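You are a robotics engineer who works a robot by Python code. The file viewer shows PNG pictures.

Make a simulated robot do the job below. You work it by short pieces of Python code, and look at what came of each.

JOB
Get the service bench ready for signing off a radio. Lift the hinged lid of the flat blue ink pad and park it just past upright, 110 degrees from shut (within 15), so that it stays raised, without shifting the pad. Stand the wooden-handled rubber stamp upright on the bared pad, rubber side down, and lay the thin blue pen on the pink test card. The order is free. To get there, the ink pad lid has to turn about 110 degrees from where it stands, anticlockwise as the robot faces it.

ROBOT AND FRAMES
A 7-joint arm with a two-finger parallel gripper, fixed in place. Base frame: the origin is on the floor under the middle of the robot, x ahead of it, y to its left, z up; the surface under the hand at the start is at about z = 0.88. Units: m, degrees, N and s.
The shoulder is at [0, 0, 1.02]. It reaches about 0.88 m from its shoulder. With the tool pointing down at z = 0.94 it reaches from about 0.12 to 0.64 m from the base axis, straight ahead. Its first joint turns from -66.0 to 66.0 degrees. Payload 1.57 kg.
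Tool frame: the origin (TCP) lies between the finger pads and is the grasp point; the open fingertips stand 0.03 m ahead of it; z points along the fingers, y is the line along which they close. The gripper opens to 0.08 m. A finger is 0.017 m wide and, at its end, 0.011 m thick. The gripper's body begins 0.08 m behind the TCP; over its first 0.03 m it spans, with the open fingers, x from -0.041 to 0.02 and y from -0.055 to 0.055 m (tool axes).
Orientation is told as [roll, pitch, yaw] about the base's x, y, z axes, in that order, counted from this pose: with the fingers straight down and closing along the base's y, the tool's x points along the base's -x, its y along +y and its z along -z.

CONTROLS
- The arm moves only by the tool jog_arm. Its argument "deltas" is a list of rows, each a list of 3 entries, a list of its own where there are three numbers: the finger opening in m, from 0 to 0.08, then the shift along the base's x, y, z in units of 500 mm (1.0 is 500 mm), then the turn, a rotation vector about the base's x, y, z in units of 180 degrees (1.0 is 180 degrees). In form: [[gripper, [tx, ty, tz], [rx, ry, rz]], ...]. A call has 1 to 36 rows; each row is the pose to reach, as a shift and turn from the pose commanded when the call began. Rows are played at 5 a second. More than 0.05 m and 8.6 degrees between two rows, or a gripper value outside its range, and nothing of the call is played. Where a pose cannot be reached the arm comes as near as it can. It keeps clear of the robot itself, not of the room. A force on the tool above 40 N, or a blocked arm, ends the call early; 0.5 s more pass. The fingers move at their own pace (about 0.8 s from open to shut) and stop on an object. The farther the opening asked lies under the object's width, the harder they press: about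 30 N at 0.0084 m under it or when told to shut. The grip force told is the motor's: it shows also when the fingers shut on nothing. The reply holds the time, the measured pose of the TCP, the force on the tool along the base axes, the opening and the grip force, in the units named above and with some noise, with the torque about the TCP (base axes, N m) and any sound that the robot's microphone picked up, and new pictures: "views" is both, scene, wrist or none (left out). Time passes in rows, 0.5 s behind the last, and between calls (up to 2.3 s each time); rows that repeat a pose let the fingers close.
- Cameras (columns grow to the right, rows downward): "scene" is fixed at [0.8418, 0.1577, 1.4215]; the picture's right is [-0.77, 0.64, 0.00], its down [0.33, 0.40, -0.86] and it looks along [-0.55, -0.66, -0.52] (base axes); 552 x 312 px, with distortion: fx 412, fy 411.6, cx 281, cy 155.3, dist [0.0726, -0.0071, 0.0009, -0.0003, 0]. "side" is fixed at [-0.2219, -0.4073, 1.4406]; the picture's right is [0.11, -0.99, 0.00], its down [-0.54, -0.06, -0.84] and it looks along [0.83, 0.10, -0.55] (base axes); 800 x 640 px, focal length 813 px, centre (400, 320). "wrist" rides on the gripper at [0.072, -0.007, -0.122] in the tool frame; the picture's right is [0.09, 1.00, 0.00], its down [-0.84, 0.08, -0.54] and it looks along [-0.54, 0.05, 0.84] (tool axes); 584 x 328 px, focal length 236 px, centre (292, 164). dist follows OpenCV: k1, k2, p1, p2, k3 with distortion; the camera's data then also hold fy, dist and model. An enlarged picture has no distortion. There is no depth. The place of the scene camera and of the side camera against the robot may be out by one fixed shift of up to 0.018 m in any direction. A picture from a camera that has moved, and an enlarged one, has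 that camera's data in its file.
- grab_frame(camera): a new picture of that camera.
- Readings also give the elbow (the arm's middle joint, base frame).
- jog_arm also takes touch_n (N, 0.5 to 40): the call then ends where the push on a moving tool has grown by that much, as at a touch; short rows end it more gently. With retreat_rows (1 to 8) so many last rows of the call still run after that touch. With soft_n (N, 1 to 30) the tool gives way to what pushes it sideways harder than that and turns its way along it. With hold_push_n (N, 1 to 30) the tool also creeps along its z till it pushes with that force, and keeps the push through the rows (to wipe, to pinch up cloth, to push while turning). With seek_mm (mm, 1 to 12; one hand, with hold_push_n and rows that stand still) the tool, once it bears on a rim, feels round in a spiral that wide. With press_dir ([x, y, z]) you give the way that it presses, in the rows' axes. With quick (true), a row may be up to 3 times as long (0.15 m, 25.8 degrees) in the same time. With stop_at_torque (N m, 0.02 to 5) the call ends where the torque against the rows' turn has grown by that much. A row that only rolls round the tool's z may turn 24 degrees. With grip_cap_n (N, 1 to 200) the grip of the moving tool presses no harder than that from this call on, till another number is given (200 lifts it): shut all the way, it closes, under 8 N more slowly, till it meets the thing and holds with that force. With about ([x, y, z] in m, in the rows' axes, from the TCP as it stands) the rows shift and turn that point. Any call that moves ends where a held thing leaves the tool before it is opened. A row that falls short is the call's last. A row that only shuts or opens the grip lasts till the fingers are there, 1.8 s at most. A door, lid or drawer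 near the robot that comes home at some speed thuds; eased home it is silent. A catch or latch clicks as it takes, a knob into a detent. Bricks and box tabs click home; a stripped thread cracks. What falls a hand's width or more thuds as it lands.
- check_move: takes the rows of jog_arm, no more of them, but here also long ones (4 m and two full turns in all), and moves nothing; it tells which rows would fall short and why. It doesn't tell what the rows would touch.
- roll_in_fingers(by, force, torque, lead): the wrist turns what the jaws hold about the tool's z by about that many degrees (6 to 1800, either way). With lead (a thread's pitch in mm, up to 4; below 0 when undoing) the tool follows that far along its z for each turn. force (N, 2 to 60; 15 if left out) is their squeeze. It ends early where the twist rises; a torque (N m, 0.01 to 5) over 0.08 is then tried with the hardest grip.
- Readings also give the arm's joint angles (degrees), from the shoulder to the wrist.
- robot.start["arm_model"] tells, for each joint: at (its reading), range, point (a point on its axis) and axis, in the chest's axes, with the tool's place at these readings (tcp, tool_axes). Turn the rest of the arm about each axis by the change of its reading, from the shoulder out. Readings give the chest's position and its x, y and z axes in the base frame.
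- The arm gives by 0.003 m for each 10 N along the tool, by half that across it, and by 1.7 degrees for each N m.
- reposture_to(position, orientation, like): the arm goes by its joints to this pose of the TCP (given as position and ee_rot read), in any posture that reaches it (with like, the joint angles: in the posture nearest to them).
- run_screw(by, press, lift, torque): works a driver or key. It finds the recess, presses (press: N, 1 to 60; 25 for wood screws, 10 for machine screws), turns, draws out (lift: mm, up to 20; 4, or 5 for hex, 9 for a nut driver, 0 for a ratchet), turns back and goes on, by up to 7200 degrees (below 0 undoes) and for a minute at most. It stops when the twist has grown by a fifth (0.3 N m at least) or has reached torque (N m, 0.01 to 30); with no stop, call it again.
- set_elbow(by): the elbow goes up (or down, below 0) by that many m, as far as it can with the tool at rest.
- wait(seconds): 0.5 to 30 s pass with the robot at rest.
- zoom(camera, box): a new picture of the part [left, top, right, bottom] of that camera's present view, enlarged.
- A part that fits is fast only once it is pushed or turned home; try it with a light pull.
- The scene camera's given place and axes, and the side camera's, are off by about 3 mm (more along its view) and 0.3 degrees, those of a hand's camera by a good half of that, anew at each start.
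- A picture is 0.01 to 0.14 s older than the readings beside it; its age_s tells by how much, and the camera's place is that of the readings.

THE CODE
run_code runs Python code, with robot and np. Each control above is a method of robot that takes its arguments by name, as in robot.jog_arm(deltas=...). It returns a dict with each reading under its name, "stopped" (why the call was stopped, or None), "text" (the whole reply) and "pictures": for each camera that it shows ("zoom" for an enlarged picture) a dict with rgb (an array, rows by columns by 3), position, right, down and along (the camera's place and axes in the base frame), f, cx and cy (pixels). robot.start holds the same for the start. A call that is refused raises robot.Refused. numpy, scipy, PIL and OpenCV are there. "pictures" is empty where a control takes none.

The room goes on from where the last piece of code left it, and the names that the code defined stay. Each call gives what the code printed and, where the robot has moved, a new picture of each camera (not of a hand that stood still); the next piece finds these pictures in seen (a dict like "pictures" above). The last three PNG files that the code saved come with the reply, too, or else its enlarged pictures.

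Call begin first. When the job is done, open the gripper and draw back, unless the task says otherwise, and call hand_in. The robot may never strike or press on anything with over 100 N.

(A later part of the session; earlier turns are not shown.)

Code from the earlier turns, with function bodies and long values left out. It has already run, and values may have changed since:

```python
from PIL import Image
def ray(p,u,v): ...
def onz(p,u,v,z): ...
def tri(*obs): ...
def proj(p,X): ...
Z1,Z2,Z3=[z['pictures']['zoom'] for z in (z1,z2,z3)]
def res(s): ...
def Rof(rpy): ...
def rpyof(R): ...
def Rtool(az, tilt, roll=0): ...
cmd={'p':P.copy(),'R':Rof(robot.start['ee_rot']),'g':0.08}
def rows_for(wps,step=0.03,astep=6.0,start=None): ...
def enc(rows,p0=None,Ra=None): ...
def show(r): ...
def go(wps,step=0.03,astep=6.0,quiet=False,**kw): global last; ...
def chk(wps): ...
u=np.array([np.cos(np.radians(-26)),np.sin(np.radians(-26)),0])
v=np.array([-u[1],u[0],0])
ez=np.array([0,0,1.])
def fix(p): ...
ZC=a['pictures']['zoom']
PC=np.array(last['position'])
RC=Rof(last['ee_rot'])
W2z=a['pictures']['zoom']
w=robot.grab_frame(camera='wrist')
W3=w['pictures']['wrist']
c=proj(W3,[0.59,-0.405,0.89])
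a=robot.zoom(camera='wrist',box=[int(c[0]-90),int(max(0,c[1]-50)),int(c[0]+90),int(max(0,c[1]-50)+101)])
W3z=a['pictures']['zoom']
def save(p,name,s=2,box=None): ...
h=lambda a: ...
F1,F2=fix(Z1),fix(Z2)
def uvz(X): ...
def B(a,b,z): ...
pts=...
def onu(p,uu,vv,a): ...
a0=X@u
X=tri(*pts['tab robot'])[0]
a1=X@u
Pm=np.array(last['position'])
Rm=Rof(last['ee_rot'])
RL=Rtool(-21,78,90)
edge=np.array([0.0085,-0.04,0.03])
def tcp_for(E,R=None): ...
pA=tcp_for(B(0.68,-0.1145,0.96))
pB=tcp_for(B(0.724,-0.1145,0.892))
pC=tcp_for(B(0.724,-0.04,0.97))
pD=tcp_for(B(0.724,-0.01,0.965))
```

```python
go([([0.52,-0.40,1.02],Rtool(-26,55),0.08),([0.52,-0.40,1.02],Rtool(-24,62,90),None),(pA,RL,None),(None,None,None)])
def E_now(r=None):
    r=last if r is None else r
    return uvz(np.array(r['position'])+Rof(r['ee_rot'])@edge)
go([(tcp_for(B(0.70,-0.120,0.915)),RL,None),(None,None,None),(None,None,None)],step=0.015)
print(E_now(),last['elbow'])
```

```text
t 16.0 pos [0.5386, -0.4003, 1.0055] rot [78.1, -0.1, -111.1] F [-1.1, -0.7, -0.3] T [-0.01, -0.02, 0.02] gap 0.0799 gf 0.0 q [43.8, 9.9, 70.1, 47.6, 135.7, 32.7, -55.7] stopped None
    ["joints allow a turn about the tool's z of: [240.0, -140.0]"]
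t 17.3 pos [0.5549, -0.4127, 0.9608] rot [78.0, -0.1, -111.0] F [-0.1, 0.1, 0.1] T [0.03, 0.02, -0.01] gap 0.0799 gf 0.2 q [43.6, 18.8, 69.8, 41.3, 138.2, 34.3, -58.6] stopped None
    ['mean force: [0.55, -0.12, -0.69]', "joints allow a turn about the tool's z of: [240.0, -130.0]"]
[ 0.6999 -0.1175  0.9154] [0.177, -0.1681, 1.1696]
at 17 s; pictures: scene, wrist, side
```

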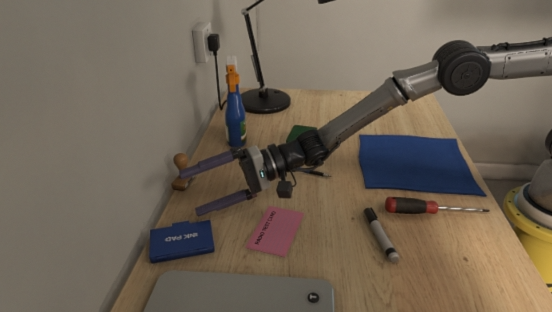

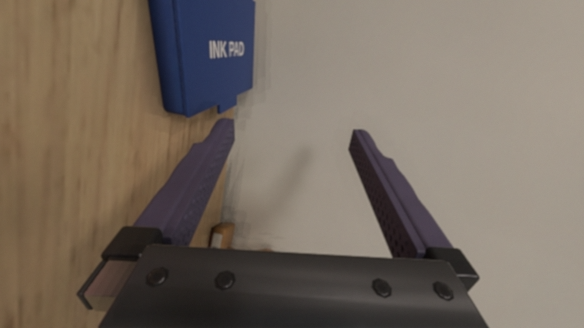

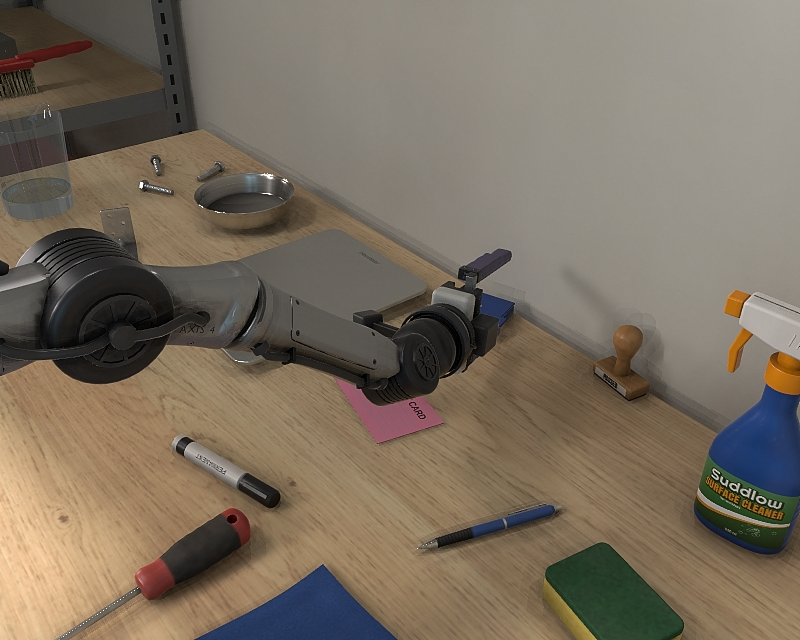

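```python
go([(tcp_for(B(0.705,-0.122,0.899)),RL,None),(None,None,None)],step=0.005);print(E_now())
r=go([(tcp_for(B(0.705,-0.122,0.887)),RL,None)],step=0.0007,touch_n=2.0);print(E_now())
Et=E_now()
cmd['R']=RL.copy();cmd['p']=tcp_for(B(0.705,-0.122,Et[2]))
r=robot.wait(seconds=0.6);show(r);print(E_now(r))
def look(n=''):
    a=robot.zoom(camera='wrist',box=[150,50,310,140]);b=robot.zoom(camera='scene',box=[140,185,260,265]);c=robot.zoom(camera='side',box=[400,240,560,368])
    L=dict(w=a['pictures']['zoom'],sc=fix(b['pictures']['zoom']),sd=fix(c['pictures']['zoom']))
    save(L['w'],'lw.png',1.5);save(L['sc'],'lsc.png',2);save(L['sd'],'lsd.png',1)
    return L
L=look()
```

```text
t 18.5 pos [0.5563, -0.419, 0.9434] rot [78.0, -0.1, -111.1] F [-0.1, -0.1, 0.2] T [0.03, 0.03, 0.0] gap 0.0799 gf 0.0 q [43.8, 22.1, 69.4, 39.2, 138.8, 35.0, -59.4] stopped None
    ["joints allow a turn about the tool's z of: [240.0, -130.0]"]
[ 0.7039 -0.1225  0.898 ]
t 22.0 pos [0.5573, -0.4185, 0.9367] rot [78.0, -0.1, -111.1] F [0.3, -0.8, 0.7] T [0.03, 0.02, -0.03] gap 0.0798 gf 0.0 q [43.8, 22.9, 69.8, 38.6, 139.4, 35.4, -60.1] stopped stopped in row 15: the force on the tool changed by as much as was asked; the commanded pose now lies on the row's line, as far along as the tool got
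    ["joints allow a turn about the tool's z of: [240.0, -130.0]", "stopped in row 15: the force on the tool changed by as much as was asked; the commanded pose now lies on the row's line, as far along as the tool got"]
!! short/stopped; target [ 0.5575 -0.4191  0.9324]
[ 0.7046 -0.1217  0.8913]
t 22.6 pos [0.5573, -0.4185, 0.9367] rot [78.0, -0.1, -111.1] F [0.4, -0.6, 0.0] T [-0.02, 0.01, 0.0] gap 0.0798 gf 0.1 q [43.8, 22.9, 69.8, 38.6, 139.4, 35.4, -60.1] stopped None
    ['mean force: [0.3, -0.12, 0.52]']
[ 0.7046 -0.1217  0.8913]
at 23 s; pictures: scene, wrist, side, lw.png, lsc.png, lsd.png
```

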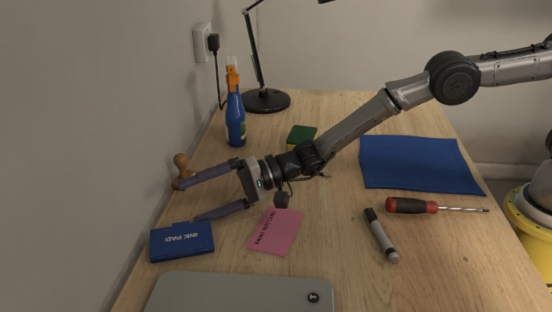

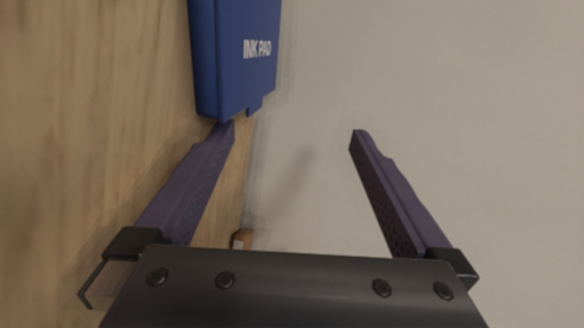

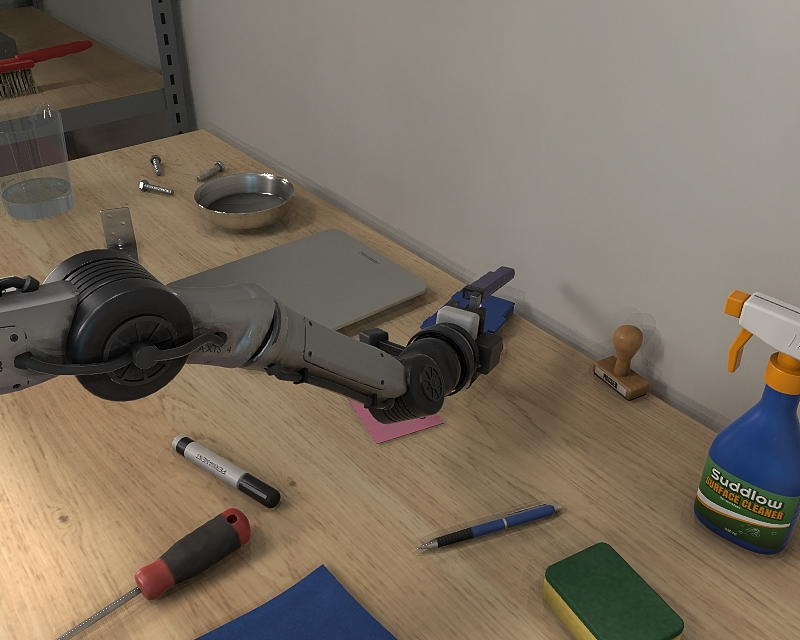

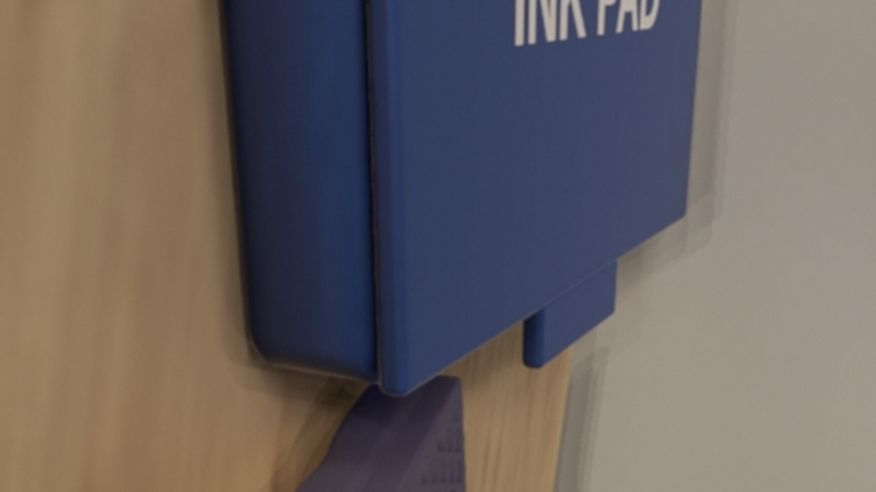

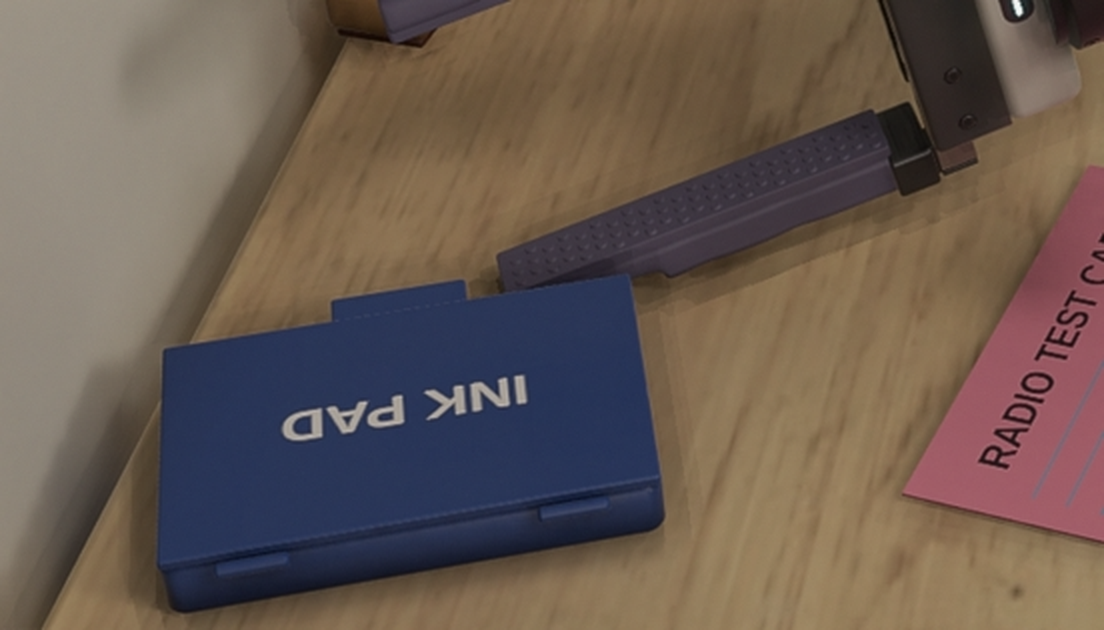

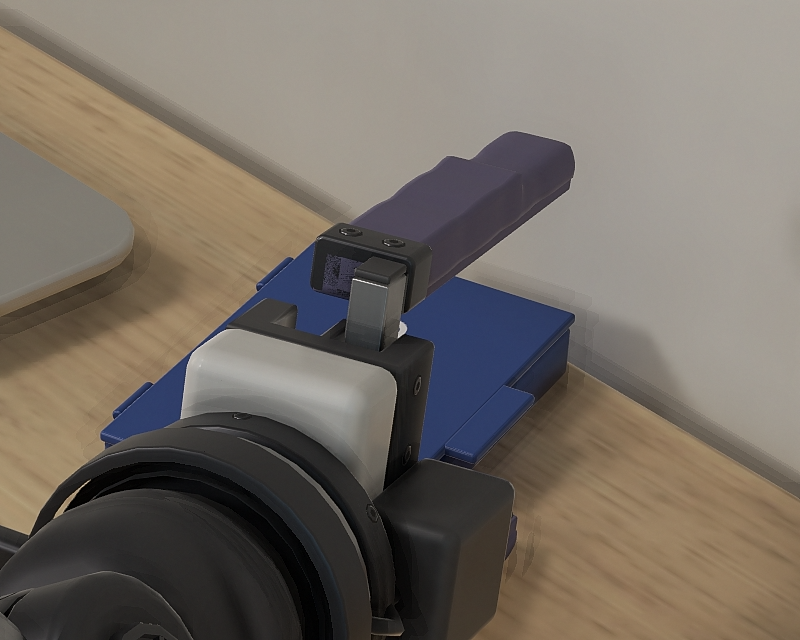

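```python
sc=L['sc']
print('finger far',uvz(onz(sc,498/2,255/2,0.8912)),'near',uvz(onz(sc,503/2,292/2,0.8912)))
print('tab near/outer',uvz(onz(sc,465/2,281/2,0.897)),'tab root',uvz(onz(sc,467/2,299/2,0.897)),'lid corner',uvz(onz(sc,630/2,275/2,0.897)))
k=1/1.5
print('tri finger',uvz(tri((sc,503/2,292/2),(L['w'],461*k,378*k))[0]),'tri tab',uvz(tri((sc,465/2,281/2),(L['w'],543*k,366*k))[0]),'lid',uvz(tri((sc,630/2,275/2),(L['w'],404*k,395*k))[0]))
```

```text
finger far [ 0.7063 -0.1309  0.8912] near [ 0.706  -0.1164  0.8912]
tab near/outer [ 0.7146 -0.1157  0.897 ] tab root [ 0.7145 -0.1089  0.897 ] lid corner [ 0.6755 -0.1083  0.897 ]
tri finger [ 0.7063 -0.1232  0.888 ] tri tab [ 0.7149 -0.1222  0.8951] lid [ 0.6757 -0.1147  0.8948]
at 23 s; pictures: none, as the robot has not moved
```

```python
go([(tcp_for(B(0.706,-0.120,0.8927)),RL,None),(tcp_for(B(0.708,-0.1168,0.8925)),RL,None),(None,None,None),(None,None,None)],step=0.001);print(E_now())
go([(tcp_for(B(0.722,-0.1165,0.8925)),RL,None),(None,None,None),(None,None,None)],step=0.0015,touch_n=2.5);print(E_now())
L=look()
```

```text
t 24.5 pos [0.5622, -0.4148, 0.938] rot [78.0, -0.1, -111.1] F [-0.2, 0.4, -0.2] T [-0.01, -0.02, 0.02] gap 0.0799 gf 0.0 q [43.1, 23.2, 69.6, 38.2, 140.0, 34.8, -60.4] stopped None
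    ['mean force: [-0.08, 0.0, 0.66]', "joints allow a turn about the tool's z of: [240.0, -130.0]"]
[ 0.7074 -0.1162  0.8926]
t 27.1 pos [0.5753, -0.4215, 0.9374] rot [78.0, -0.1, -111.1] F [-0.4, 0.3, -0.5] T [-0.02, 0.0, 0.0] gap 0.0799 gf 0.0 q [42.7, 26.5, 66.9, 36.2, 139.3, 33.5, -59.2] stopped None
    ['mean force: [-0.2, -0.01, -0.01]', "joints allow a turn about the tool's z of: [240.0, -130.0]"]
[ 0.7221 -0.1165  0.892 ]
at 27 s; pictures: scene, wrist, side, lw.png, lsc.png, lsd.png
```

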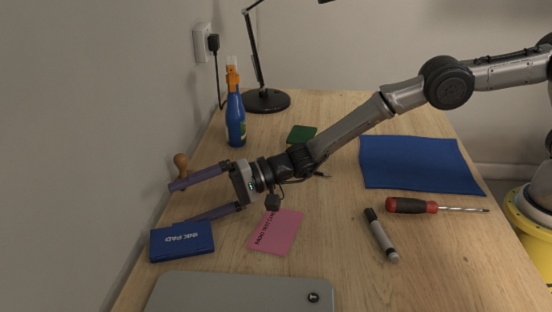

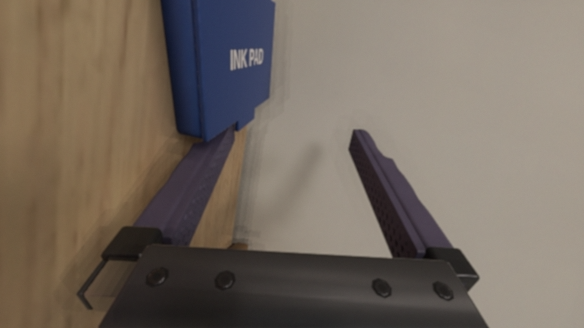

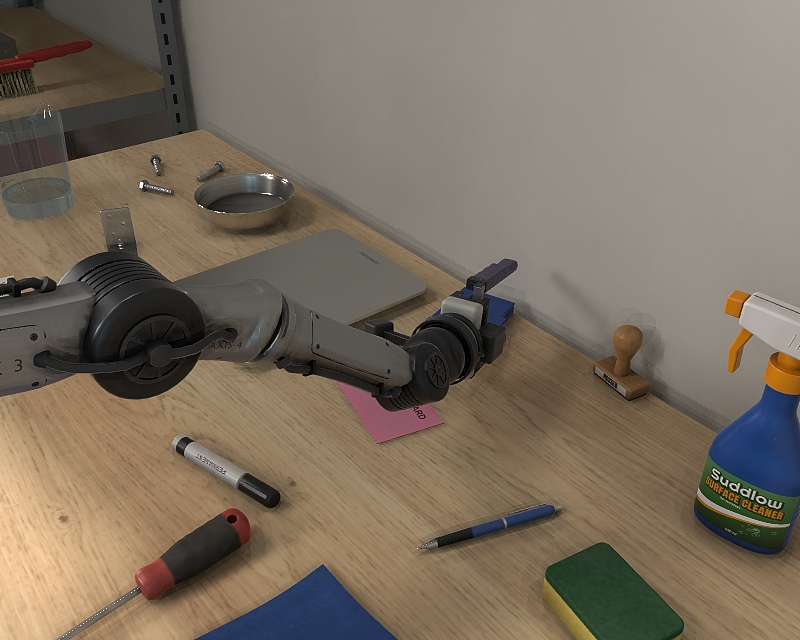

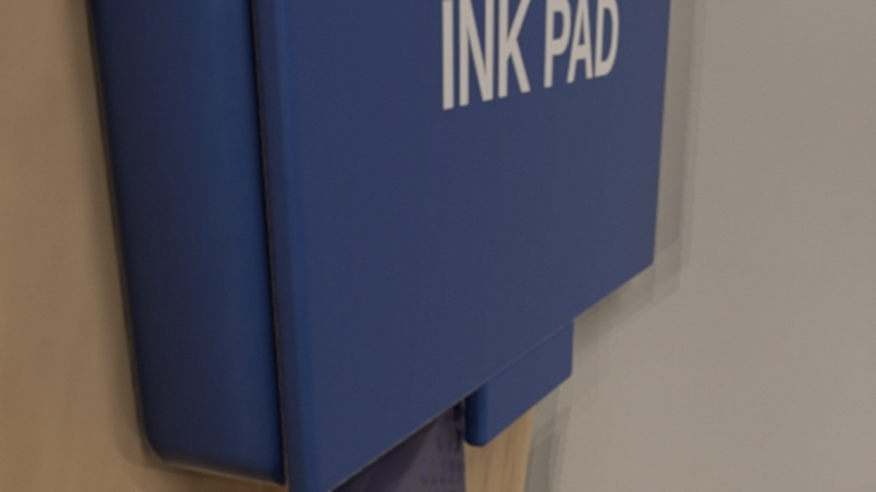

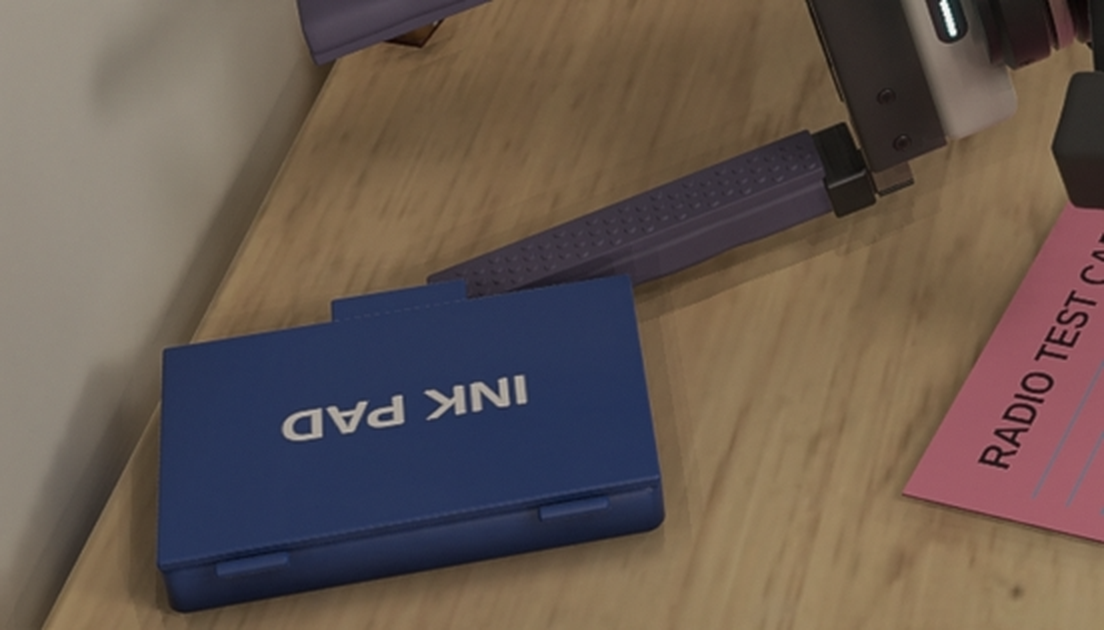

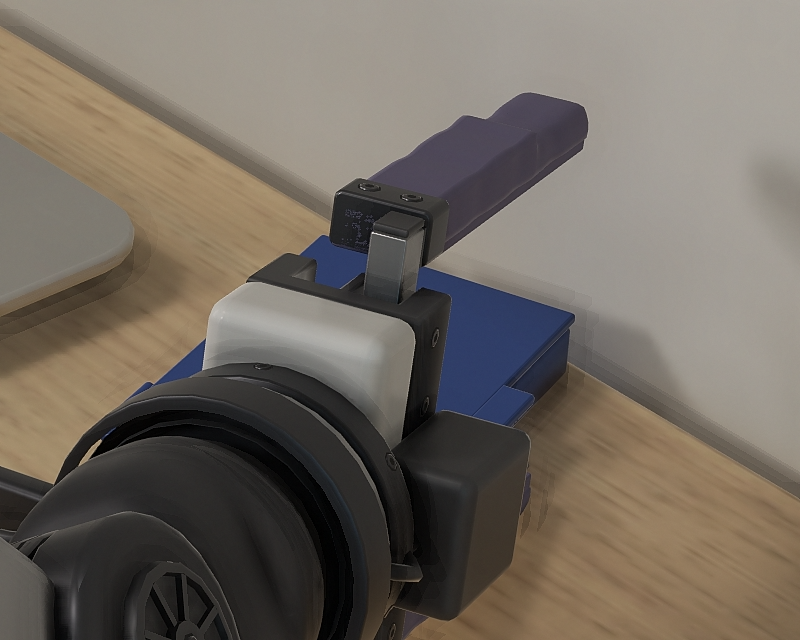

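```python
HV,HZ=-0.0405,0.894
def arcE(phi,rho=0.076,uu=0.722):
    f=np.radians(phi);return B(uu,HV-rho*np.cos(f)+0.0008,HZ+rho*np.sin(f)-0.002)
go([(tcp_for(arcE(p,0.0765)),RL,None) for p in np.arange(1.5,25.1,1.5)]+[(None,None,None)]*2,touch_n=4);print(E_now(),uvz(arcE(24,0.0765)))
L=look()
```

```text
t 30.9 pos [0.5778, -0.4149, 0.969] rot [78.0, -0.1, -111.1] F [-0.2, 0.1, -0.4] T [-0.01, 0.01, -0.03] gap 0.0799 gf 0.1 q [41.8, 22.5, 66.1, 38.5, 138.1, 31.2, -57.1] stopped None
    ['mean force: [-0.18, -0.16, 0.28]', "joints allow a turn about the tool's z of: [240.0, -140.0]"]
[ 0.7214 -0.1094  0.9236] [ 0.722  -0.1096  0.9231]
at 31 s; pictures: scene, wrist, side, lw.png, lsc.png, lsd.png
```

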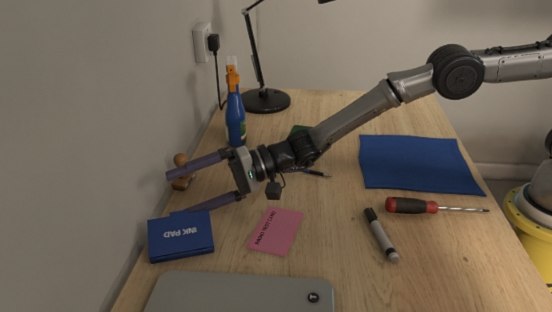

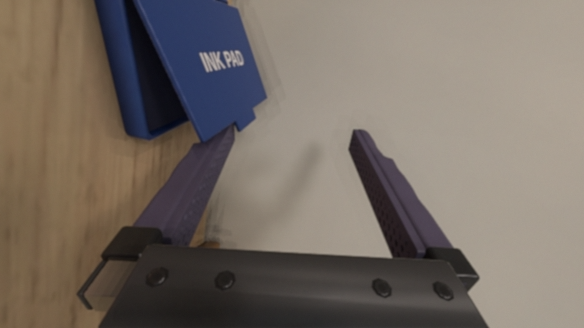

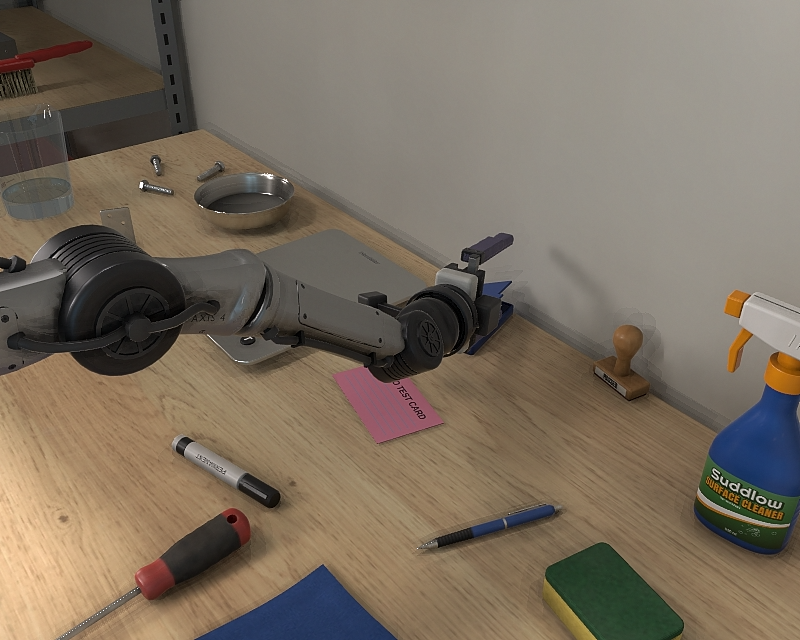

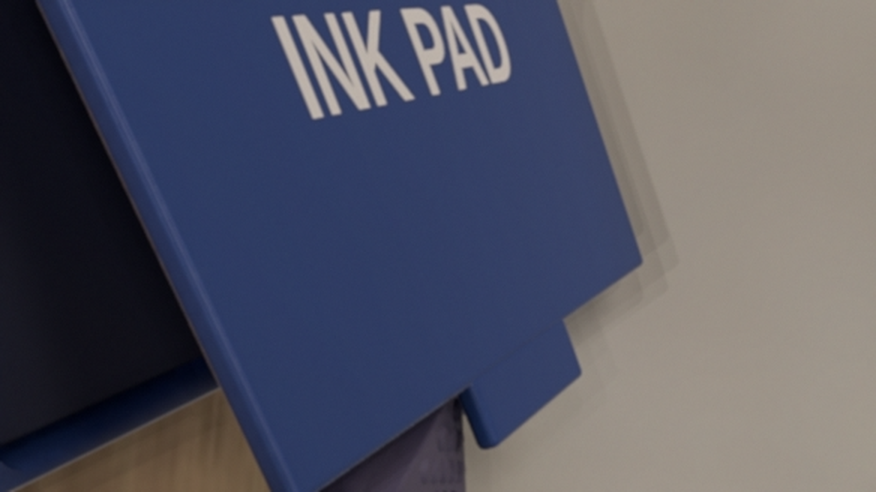

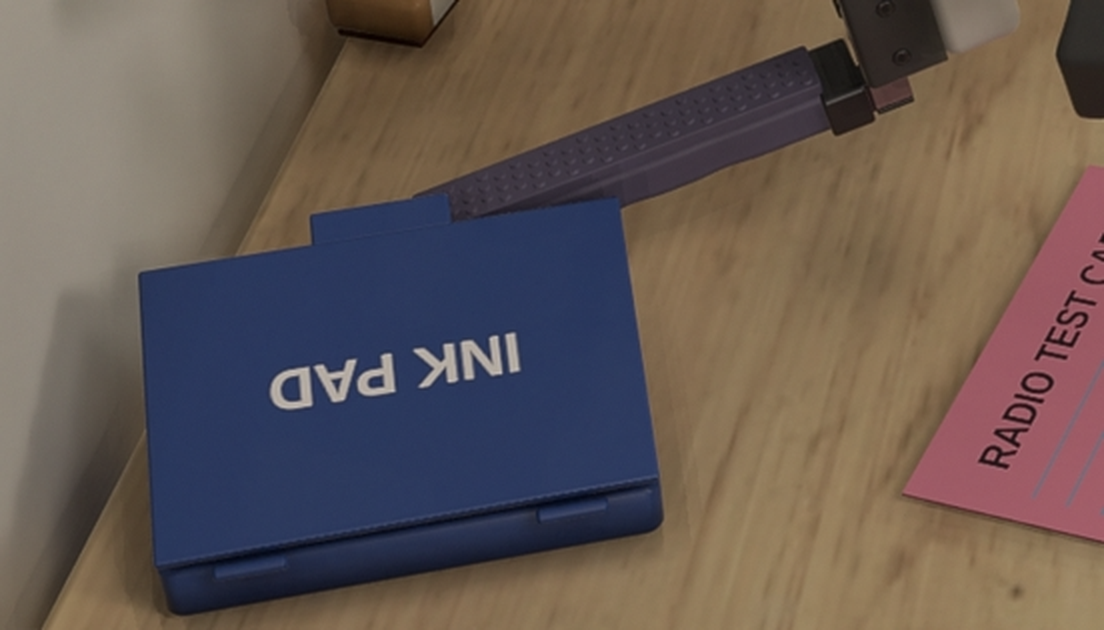

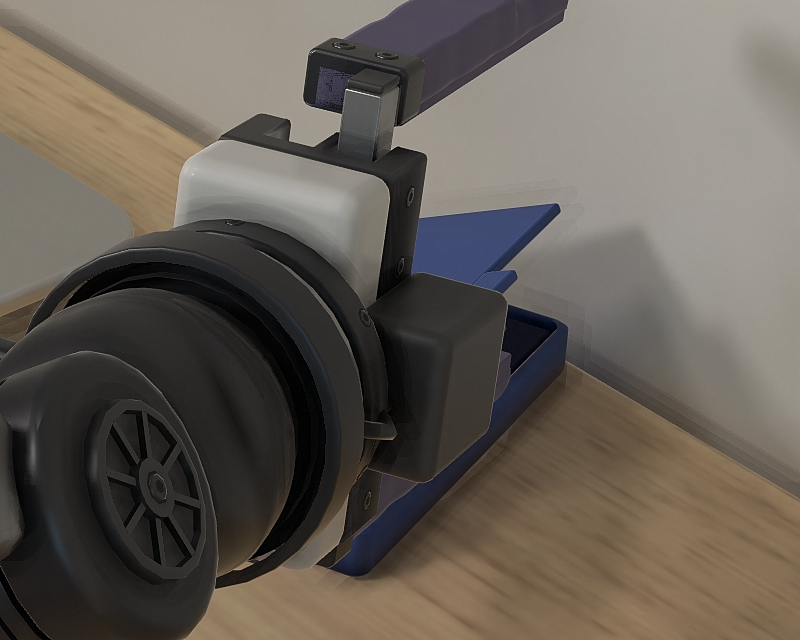

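```python
go([(tcp_for(arcE(p,0.0772)),RL,None) for p in np.arange(25.5,55.6,1.5)]+[(None,None,None)]*2,touch_n=4);print(E_now(),uvz(arcE(55.5,0.0772)))
L=look()
```

```text
t 35.7 pos [0.5904, -0.3925, 1.001] rot [78.0, -0.1, -111.1] F [-0.7, -0.2, -1.3] T [-0.04, -0.03, 0.01] gap 0.0799 gf 0.1 q [38.9, 17.7, 66.3, 40.2, 139.6, 27.5, -56.9] stopped None
    ['mean force: [-0.25, 0.05, -0.28]', "joints allow a turn about the tool's z of: [240.0, -150.0]"]
[ 0.7229 -0.0838  0.9556] [ 0.722  -0.0834  0.9556]
at 36 s; pictures: scene, wrist, side, lw.png, lsc.png, lsd.png
```

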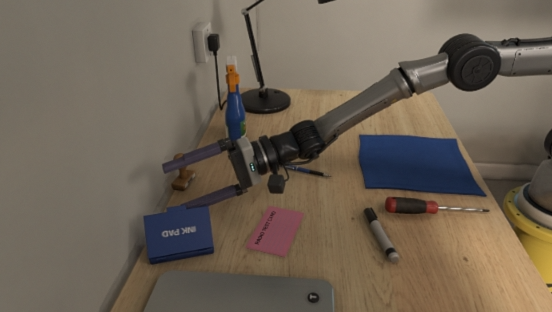

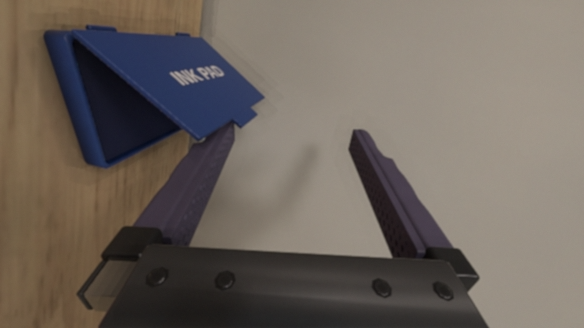

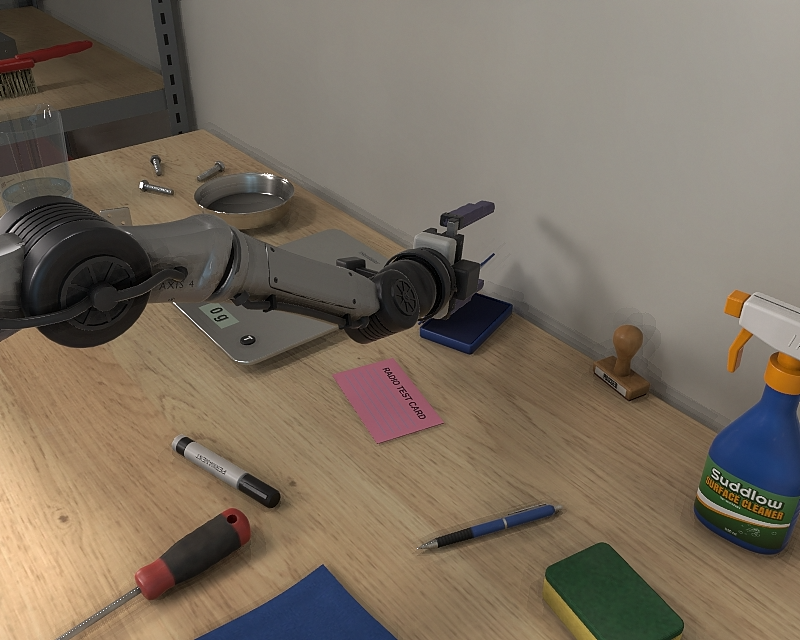

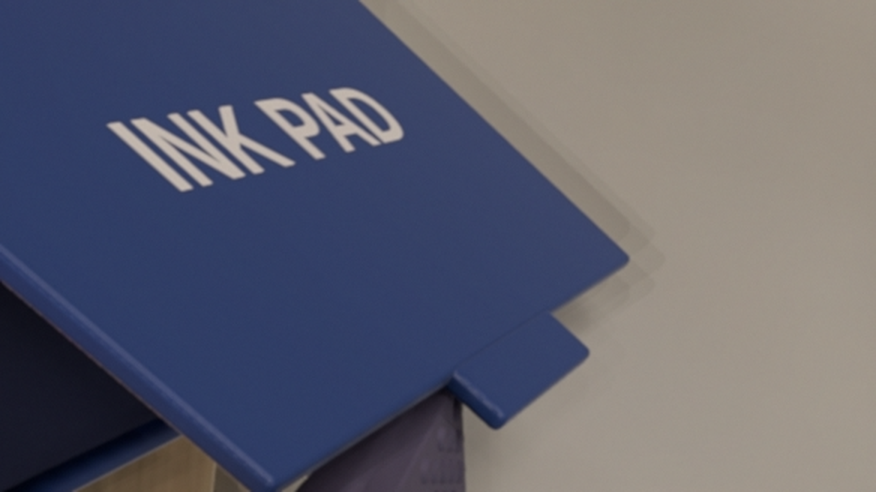

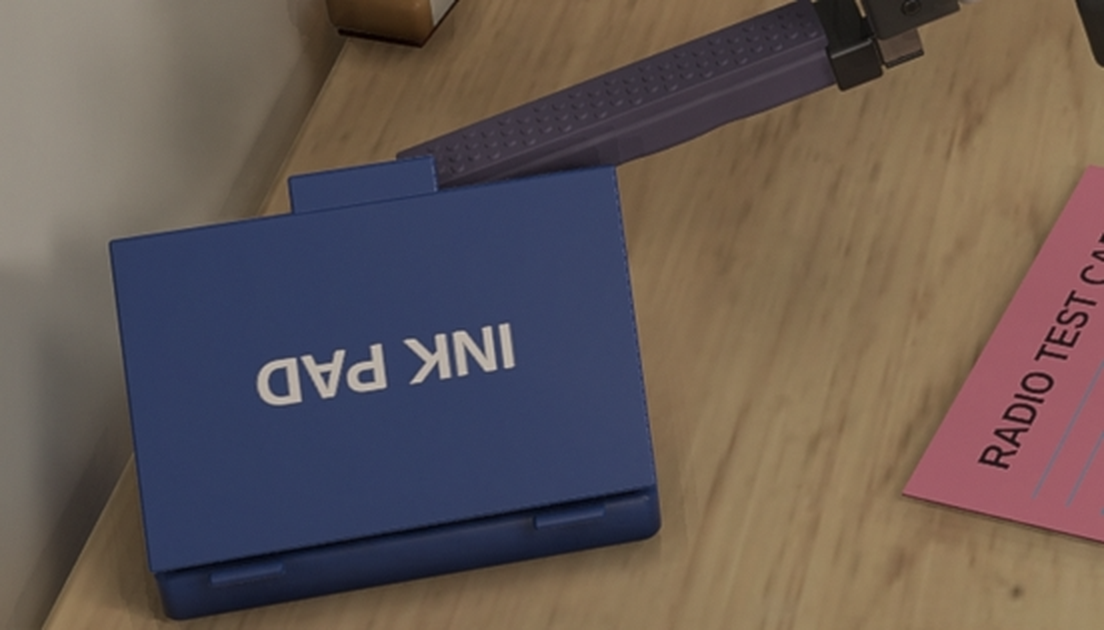

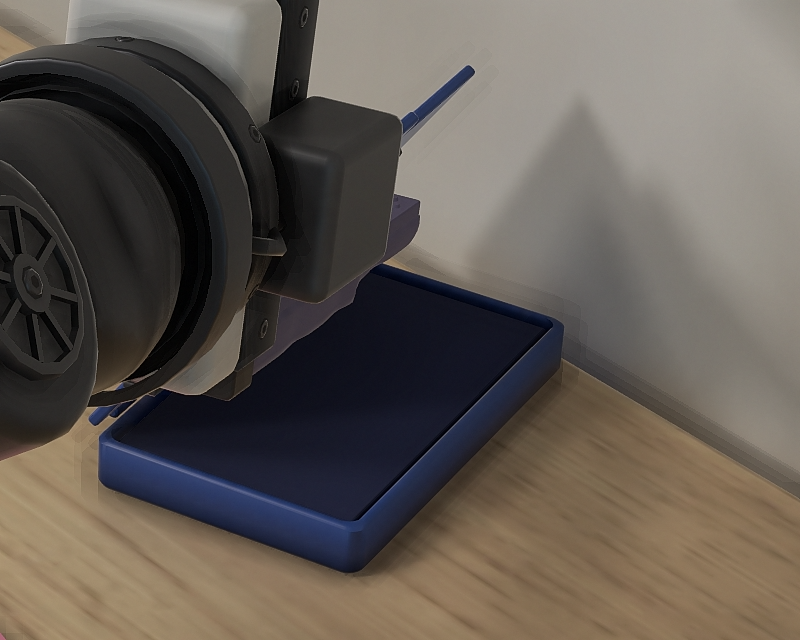

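```python
HV=-0.038
ph=np.arange(56,76.1,2.0)
go([(tcp_for(arcE(p,rho)),RL,None) for p,rho in zip(ph,np.linspace(0.0785,0.0772,len(ph)))]+[(None,None,None)]*2);print(E_now(),uvz(arcE(76,0.0772)))
L=look()
```

```text
t 38.4 pos [0.601, -0.3653, 1.0126] rot [78.0, -0.2, -111.1] F [-0.4, 0.1, 0.4] T [0.02, -0.02, 0.0] gap 0.0799 gf 0.1 q [35.8, 14.6, 68.5, 39.9, 143.9, 24.9, -59.8] stopped None
    ['mean force: [0.08, 0.1, -0.48]', "joints allow a turn about the tool's z of: [240.0, -150.0]"]
[ 0.7206 -0.0548  0.9672] [ 0.722  -0.0559  0.9669]
at 38 s; pictures: scene, wrist, side, lw.png, lsc.png, lsd.png
```

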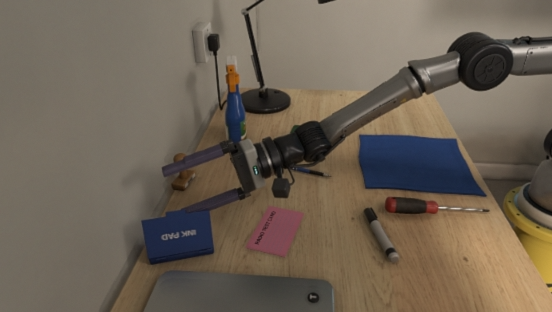

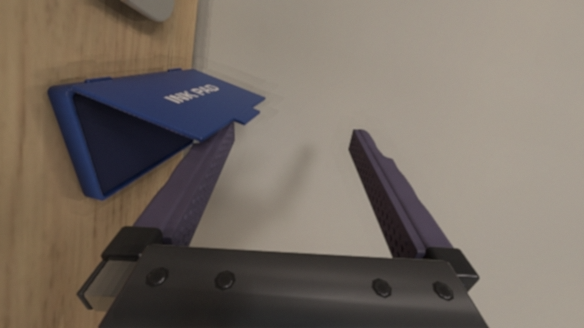

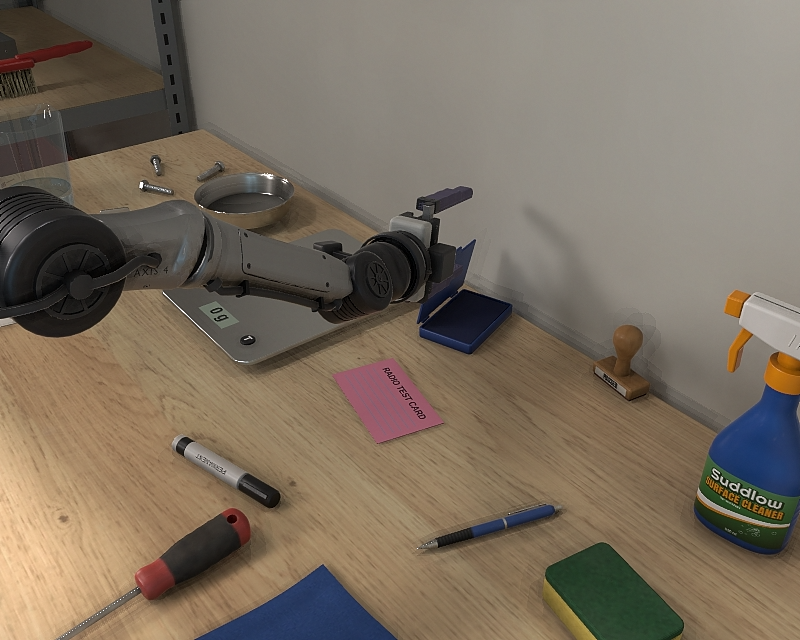

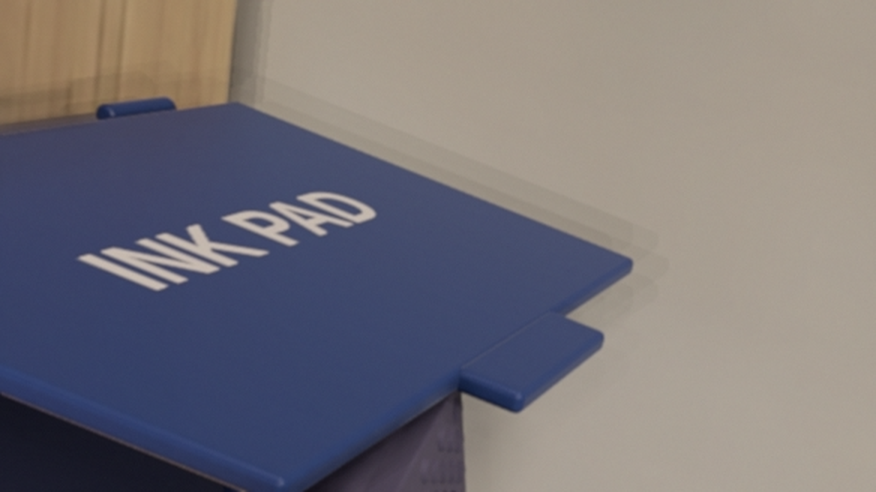

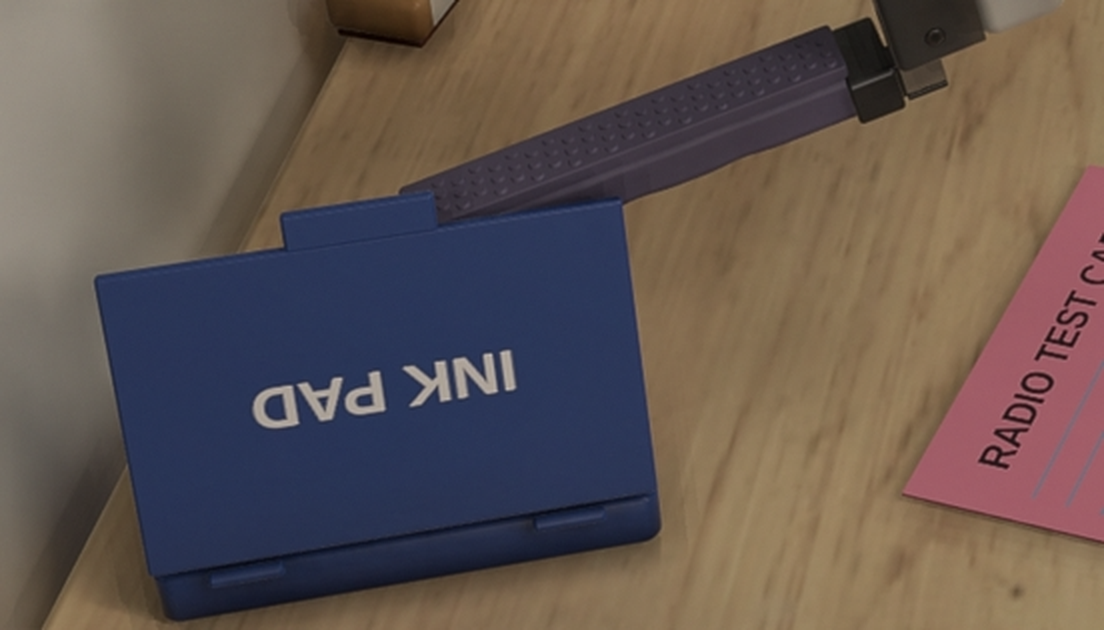

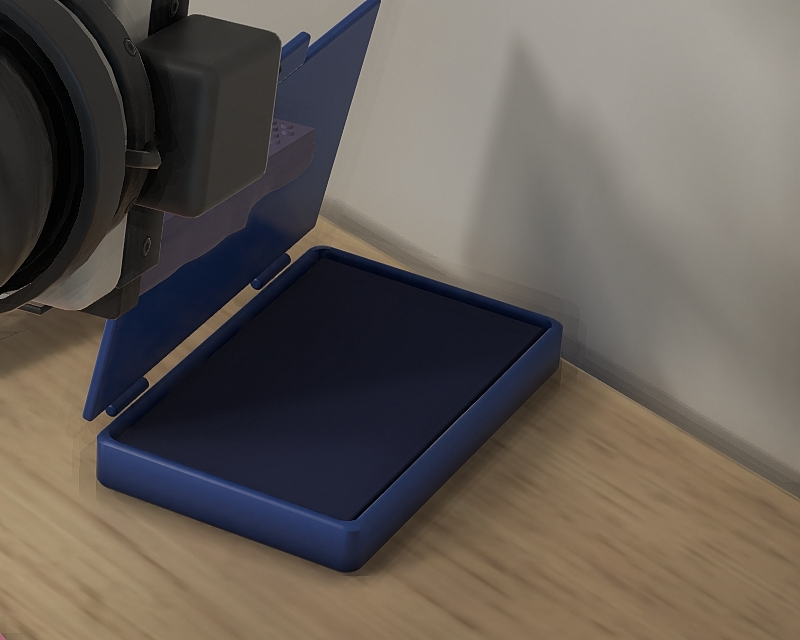

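```python
ph=np.arange(78,100.1,2.0)
go([(tcp_for(arcE(p,rho)),RL,None) for p,rho in zip(ph,np.linspace(0.0771,0.0762,len(ph)))]+[(None,None,None)]*2);print(E_now(),uvz(arcE(100,0.0762)))
def look2():
    a=robot.zoom(camera='wrist',box=[30,70,310,228]);b=robot.zoom(camera='scene',box=[130,195,250,275]);c=robot.zoom(camera='side',box=[360,220,540,364])
    L=dict(w=a['pictures']['zoom'],sc=fix(b['pictures']['zoom']),sd=fix(c['pictures']['zoom']))
    save(L['w'],'lw.png',2);save(L['sc'],'lsc.png',2);save(L['sd'],'lsd.png',1)
    return L
L=look2()
```

```text
t 41.4 pos [0.6151, -0.3378, 1.0118] rot [78.0, -0.1, -111.1] F [-0.1, 0.2, -0.2] T [0.0, 0.0, -0.01] gap 0.0799 gf 0.0 q [32.1, 12.9, 71.8, 37.5, 150.9, 22.6, -65.2] stopped None
    ['mean force: [0.04, 0.11, 0.16]', "joints allow a turn about the tool's z of: [250.0, -140.0]"]
[ 0.7212 -0.0238  0.9664] [ 0.722 -0.024  0.967]
at 41 s; pictures: scene, wrist, side, lw.png, lsc.png, lsd.png
```

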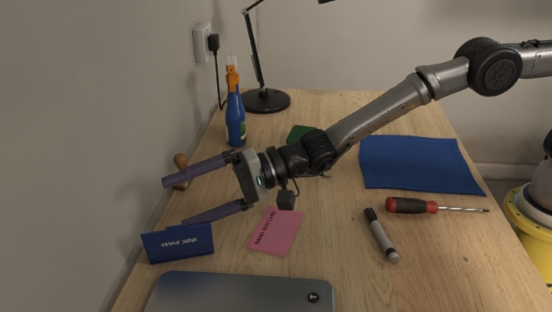

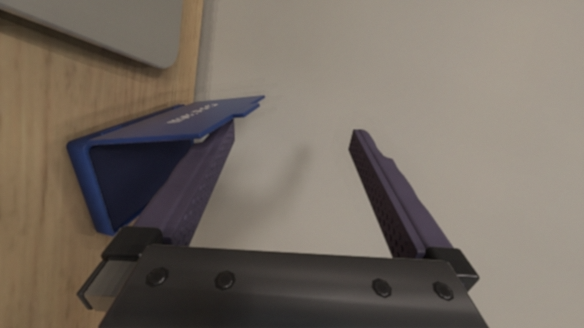

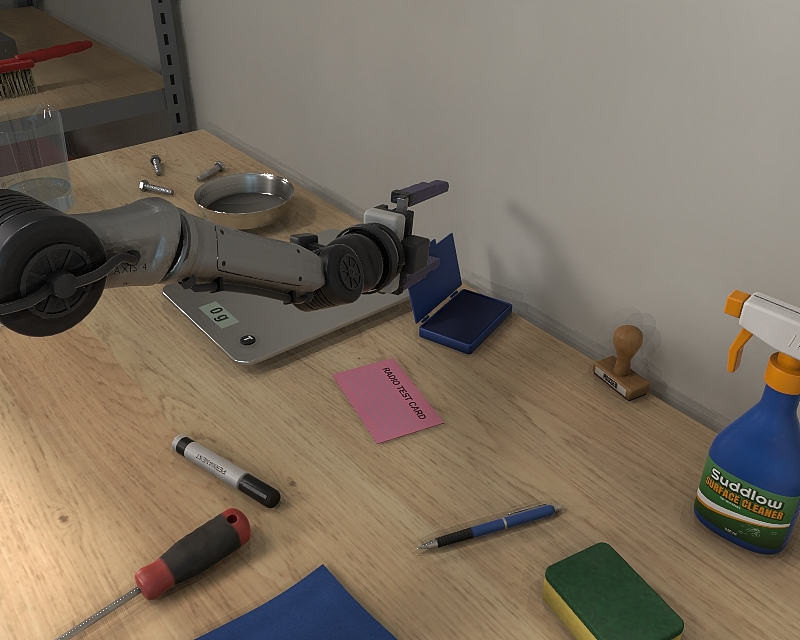

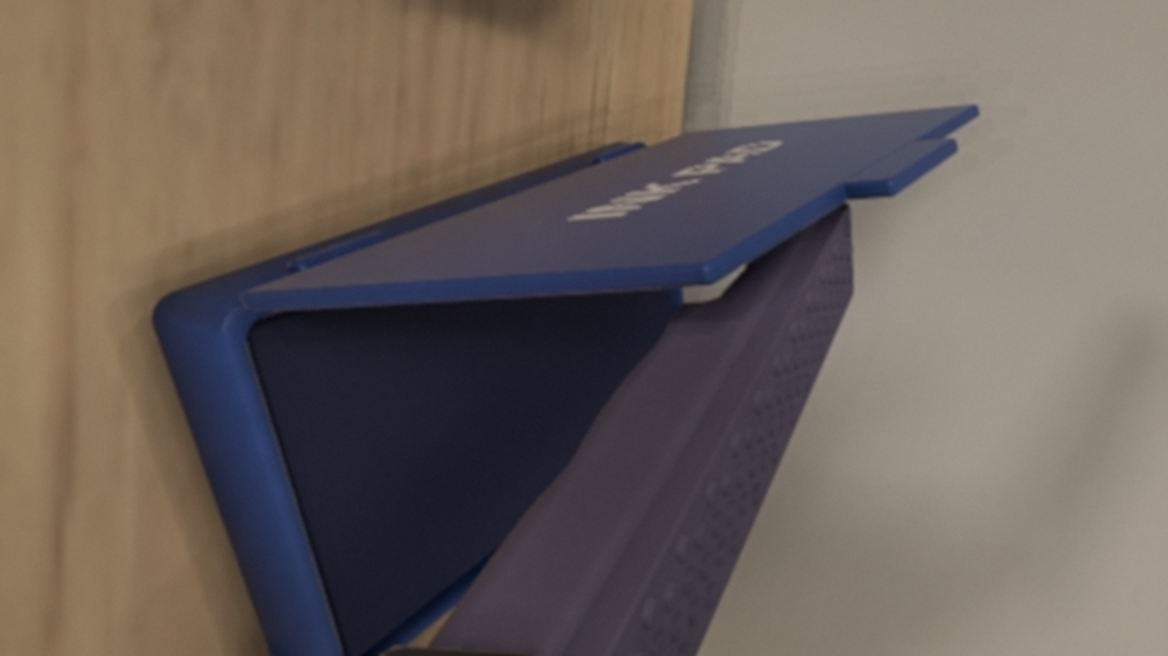

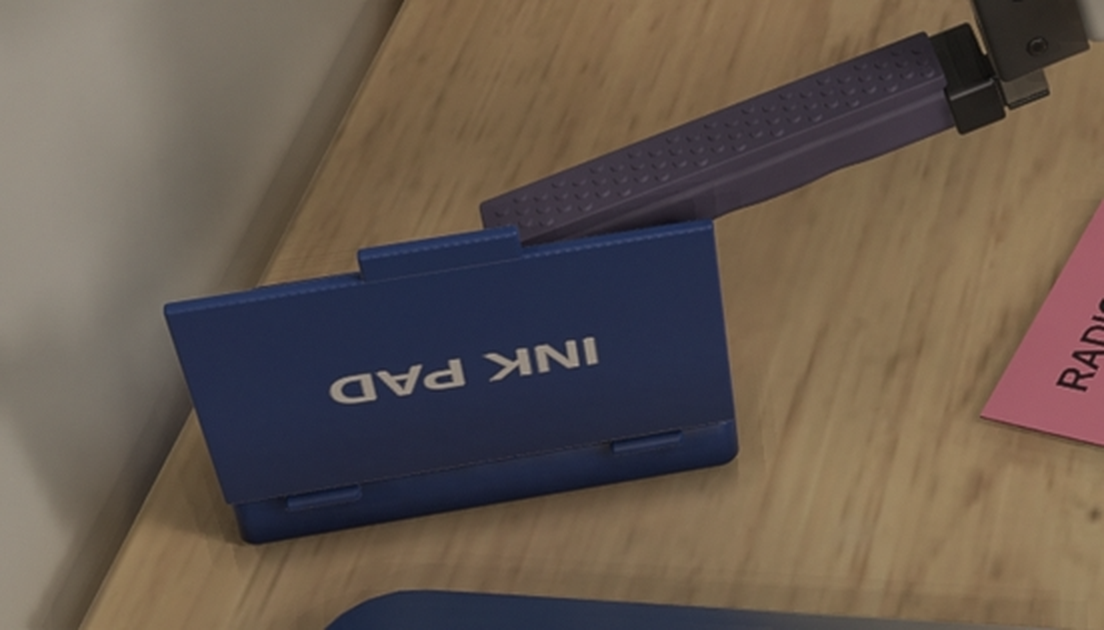

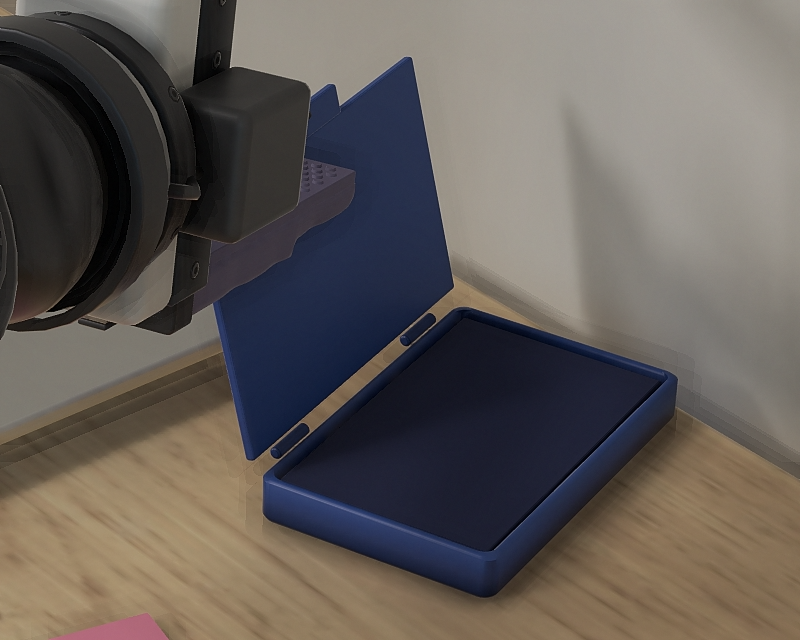

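```python
def ang(p,a,b,uu):
    A=uvz(onu(p,*a,uu));Bq=uvz(onu(p,*b,uu));d=Bq-A
    return round(np.degrees(np.arctan2(d[2],-d[1])),1),round(np.hypot(d[1],d[2]),4),A,Bq
print('wrist',ang(L['w'],h((244,296)),h((708,265)),0.6766))
print('side',ang(L['sd'],(454,287),(411,57),0.7865))
print('scene',ang(L['sc'],h((225,503)),h((165,310)),0.7865),ang(L['sc'],h((734,421)),h((713,226)),0.6766))
X1=tri((L['sd'],451,287),(L['sc'],*h((225,503))))[0];X2=tri((L['sd'],407,57),(L['sc'],*h((165,310))))[0];d=uvz(X2-X1);print(uvz(X1),uvz(X2),np.degrees(np.arctan2(d[2],-d[1])))
```

```text
wrist (np.float64(104.1), np.float64(0.0727), array([ 0.6766, -0.0371,  0.8996]), array([ 0.6766, -0.0194,  0.9701]))
side (np.float64(103.8), np.float64(0.0717), array([ 0.7865, -0.0384,  0.8976]), array([ 0.7865, -0.0213,  0.9672]))
scene (np.float64(103.9), np.float64(0.0721), array([ 0.7865, -0.0291,  0.8994]), array([ 0.7865, -0.0118,  0.9695])) (np.float64(98.3), np.float64(0.0686), array([ 0.6766, -0.0613,  0.8676]), array([ 0.6766, -0.0514,  0.9355]))
[ 0.7883 -0.0355  0.8947] [ 0.7882 -0.0184  0.9649] 103.69312439785985
at 41 s; pictures: none, as the robot has not moved
```

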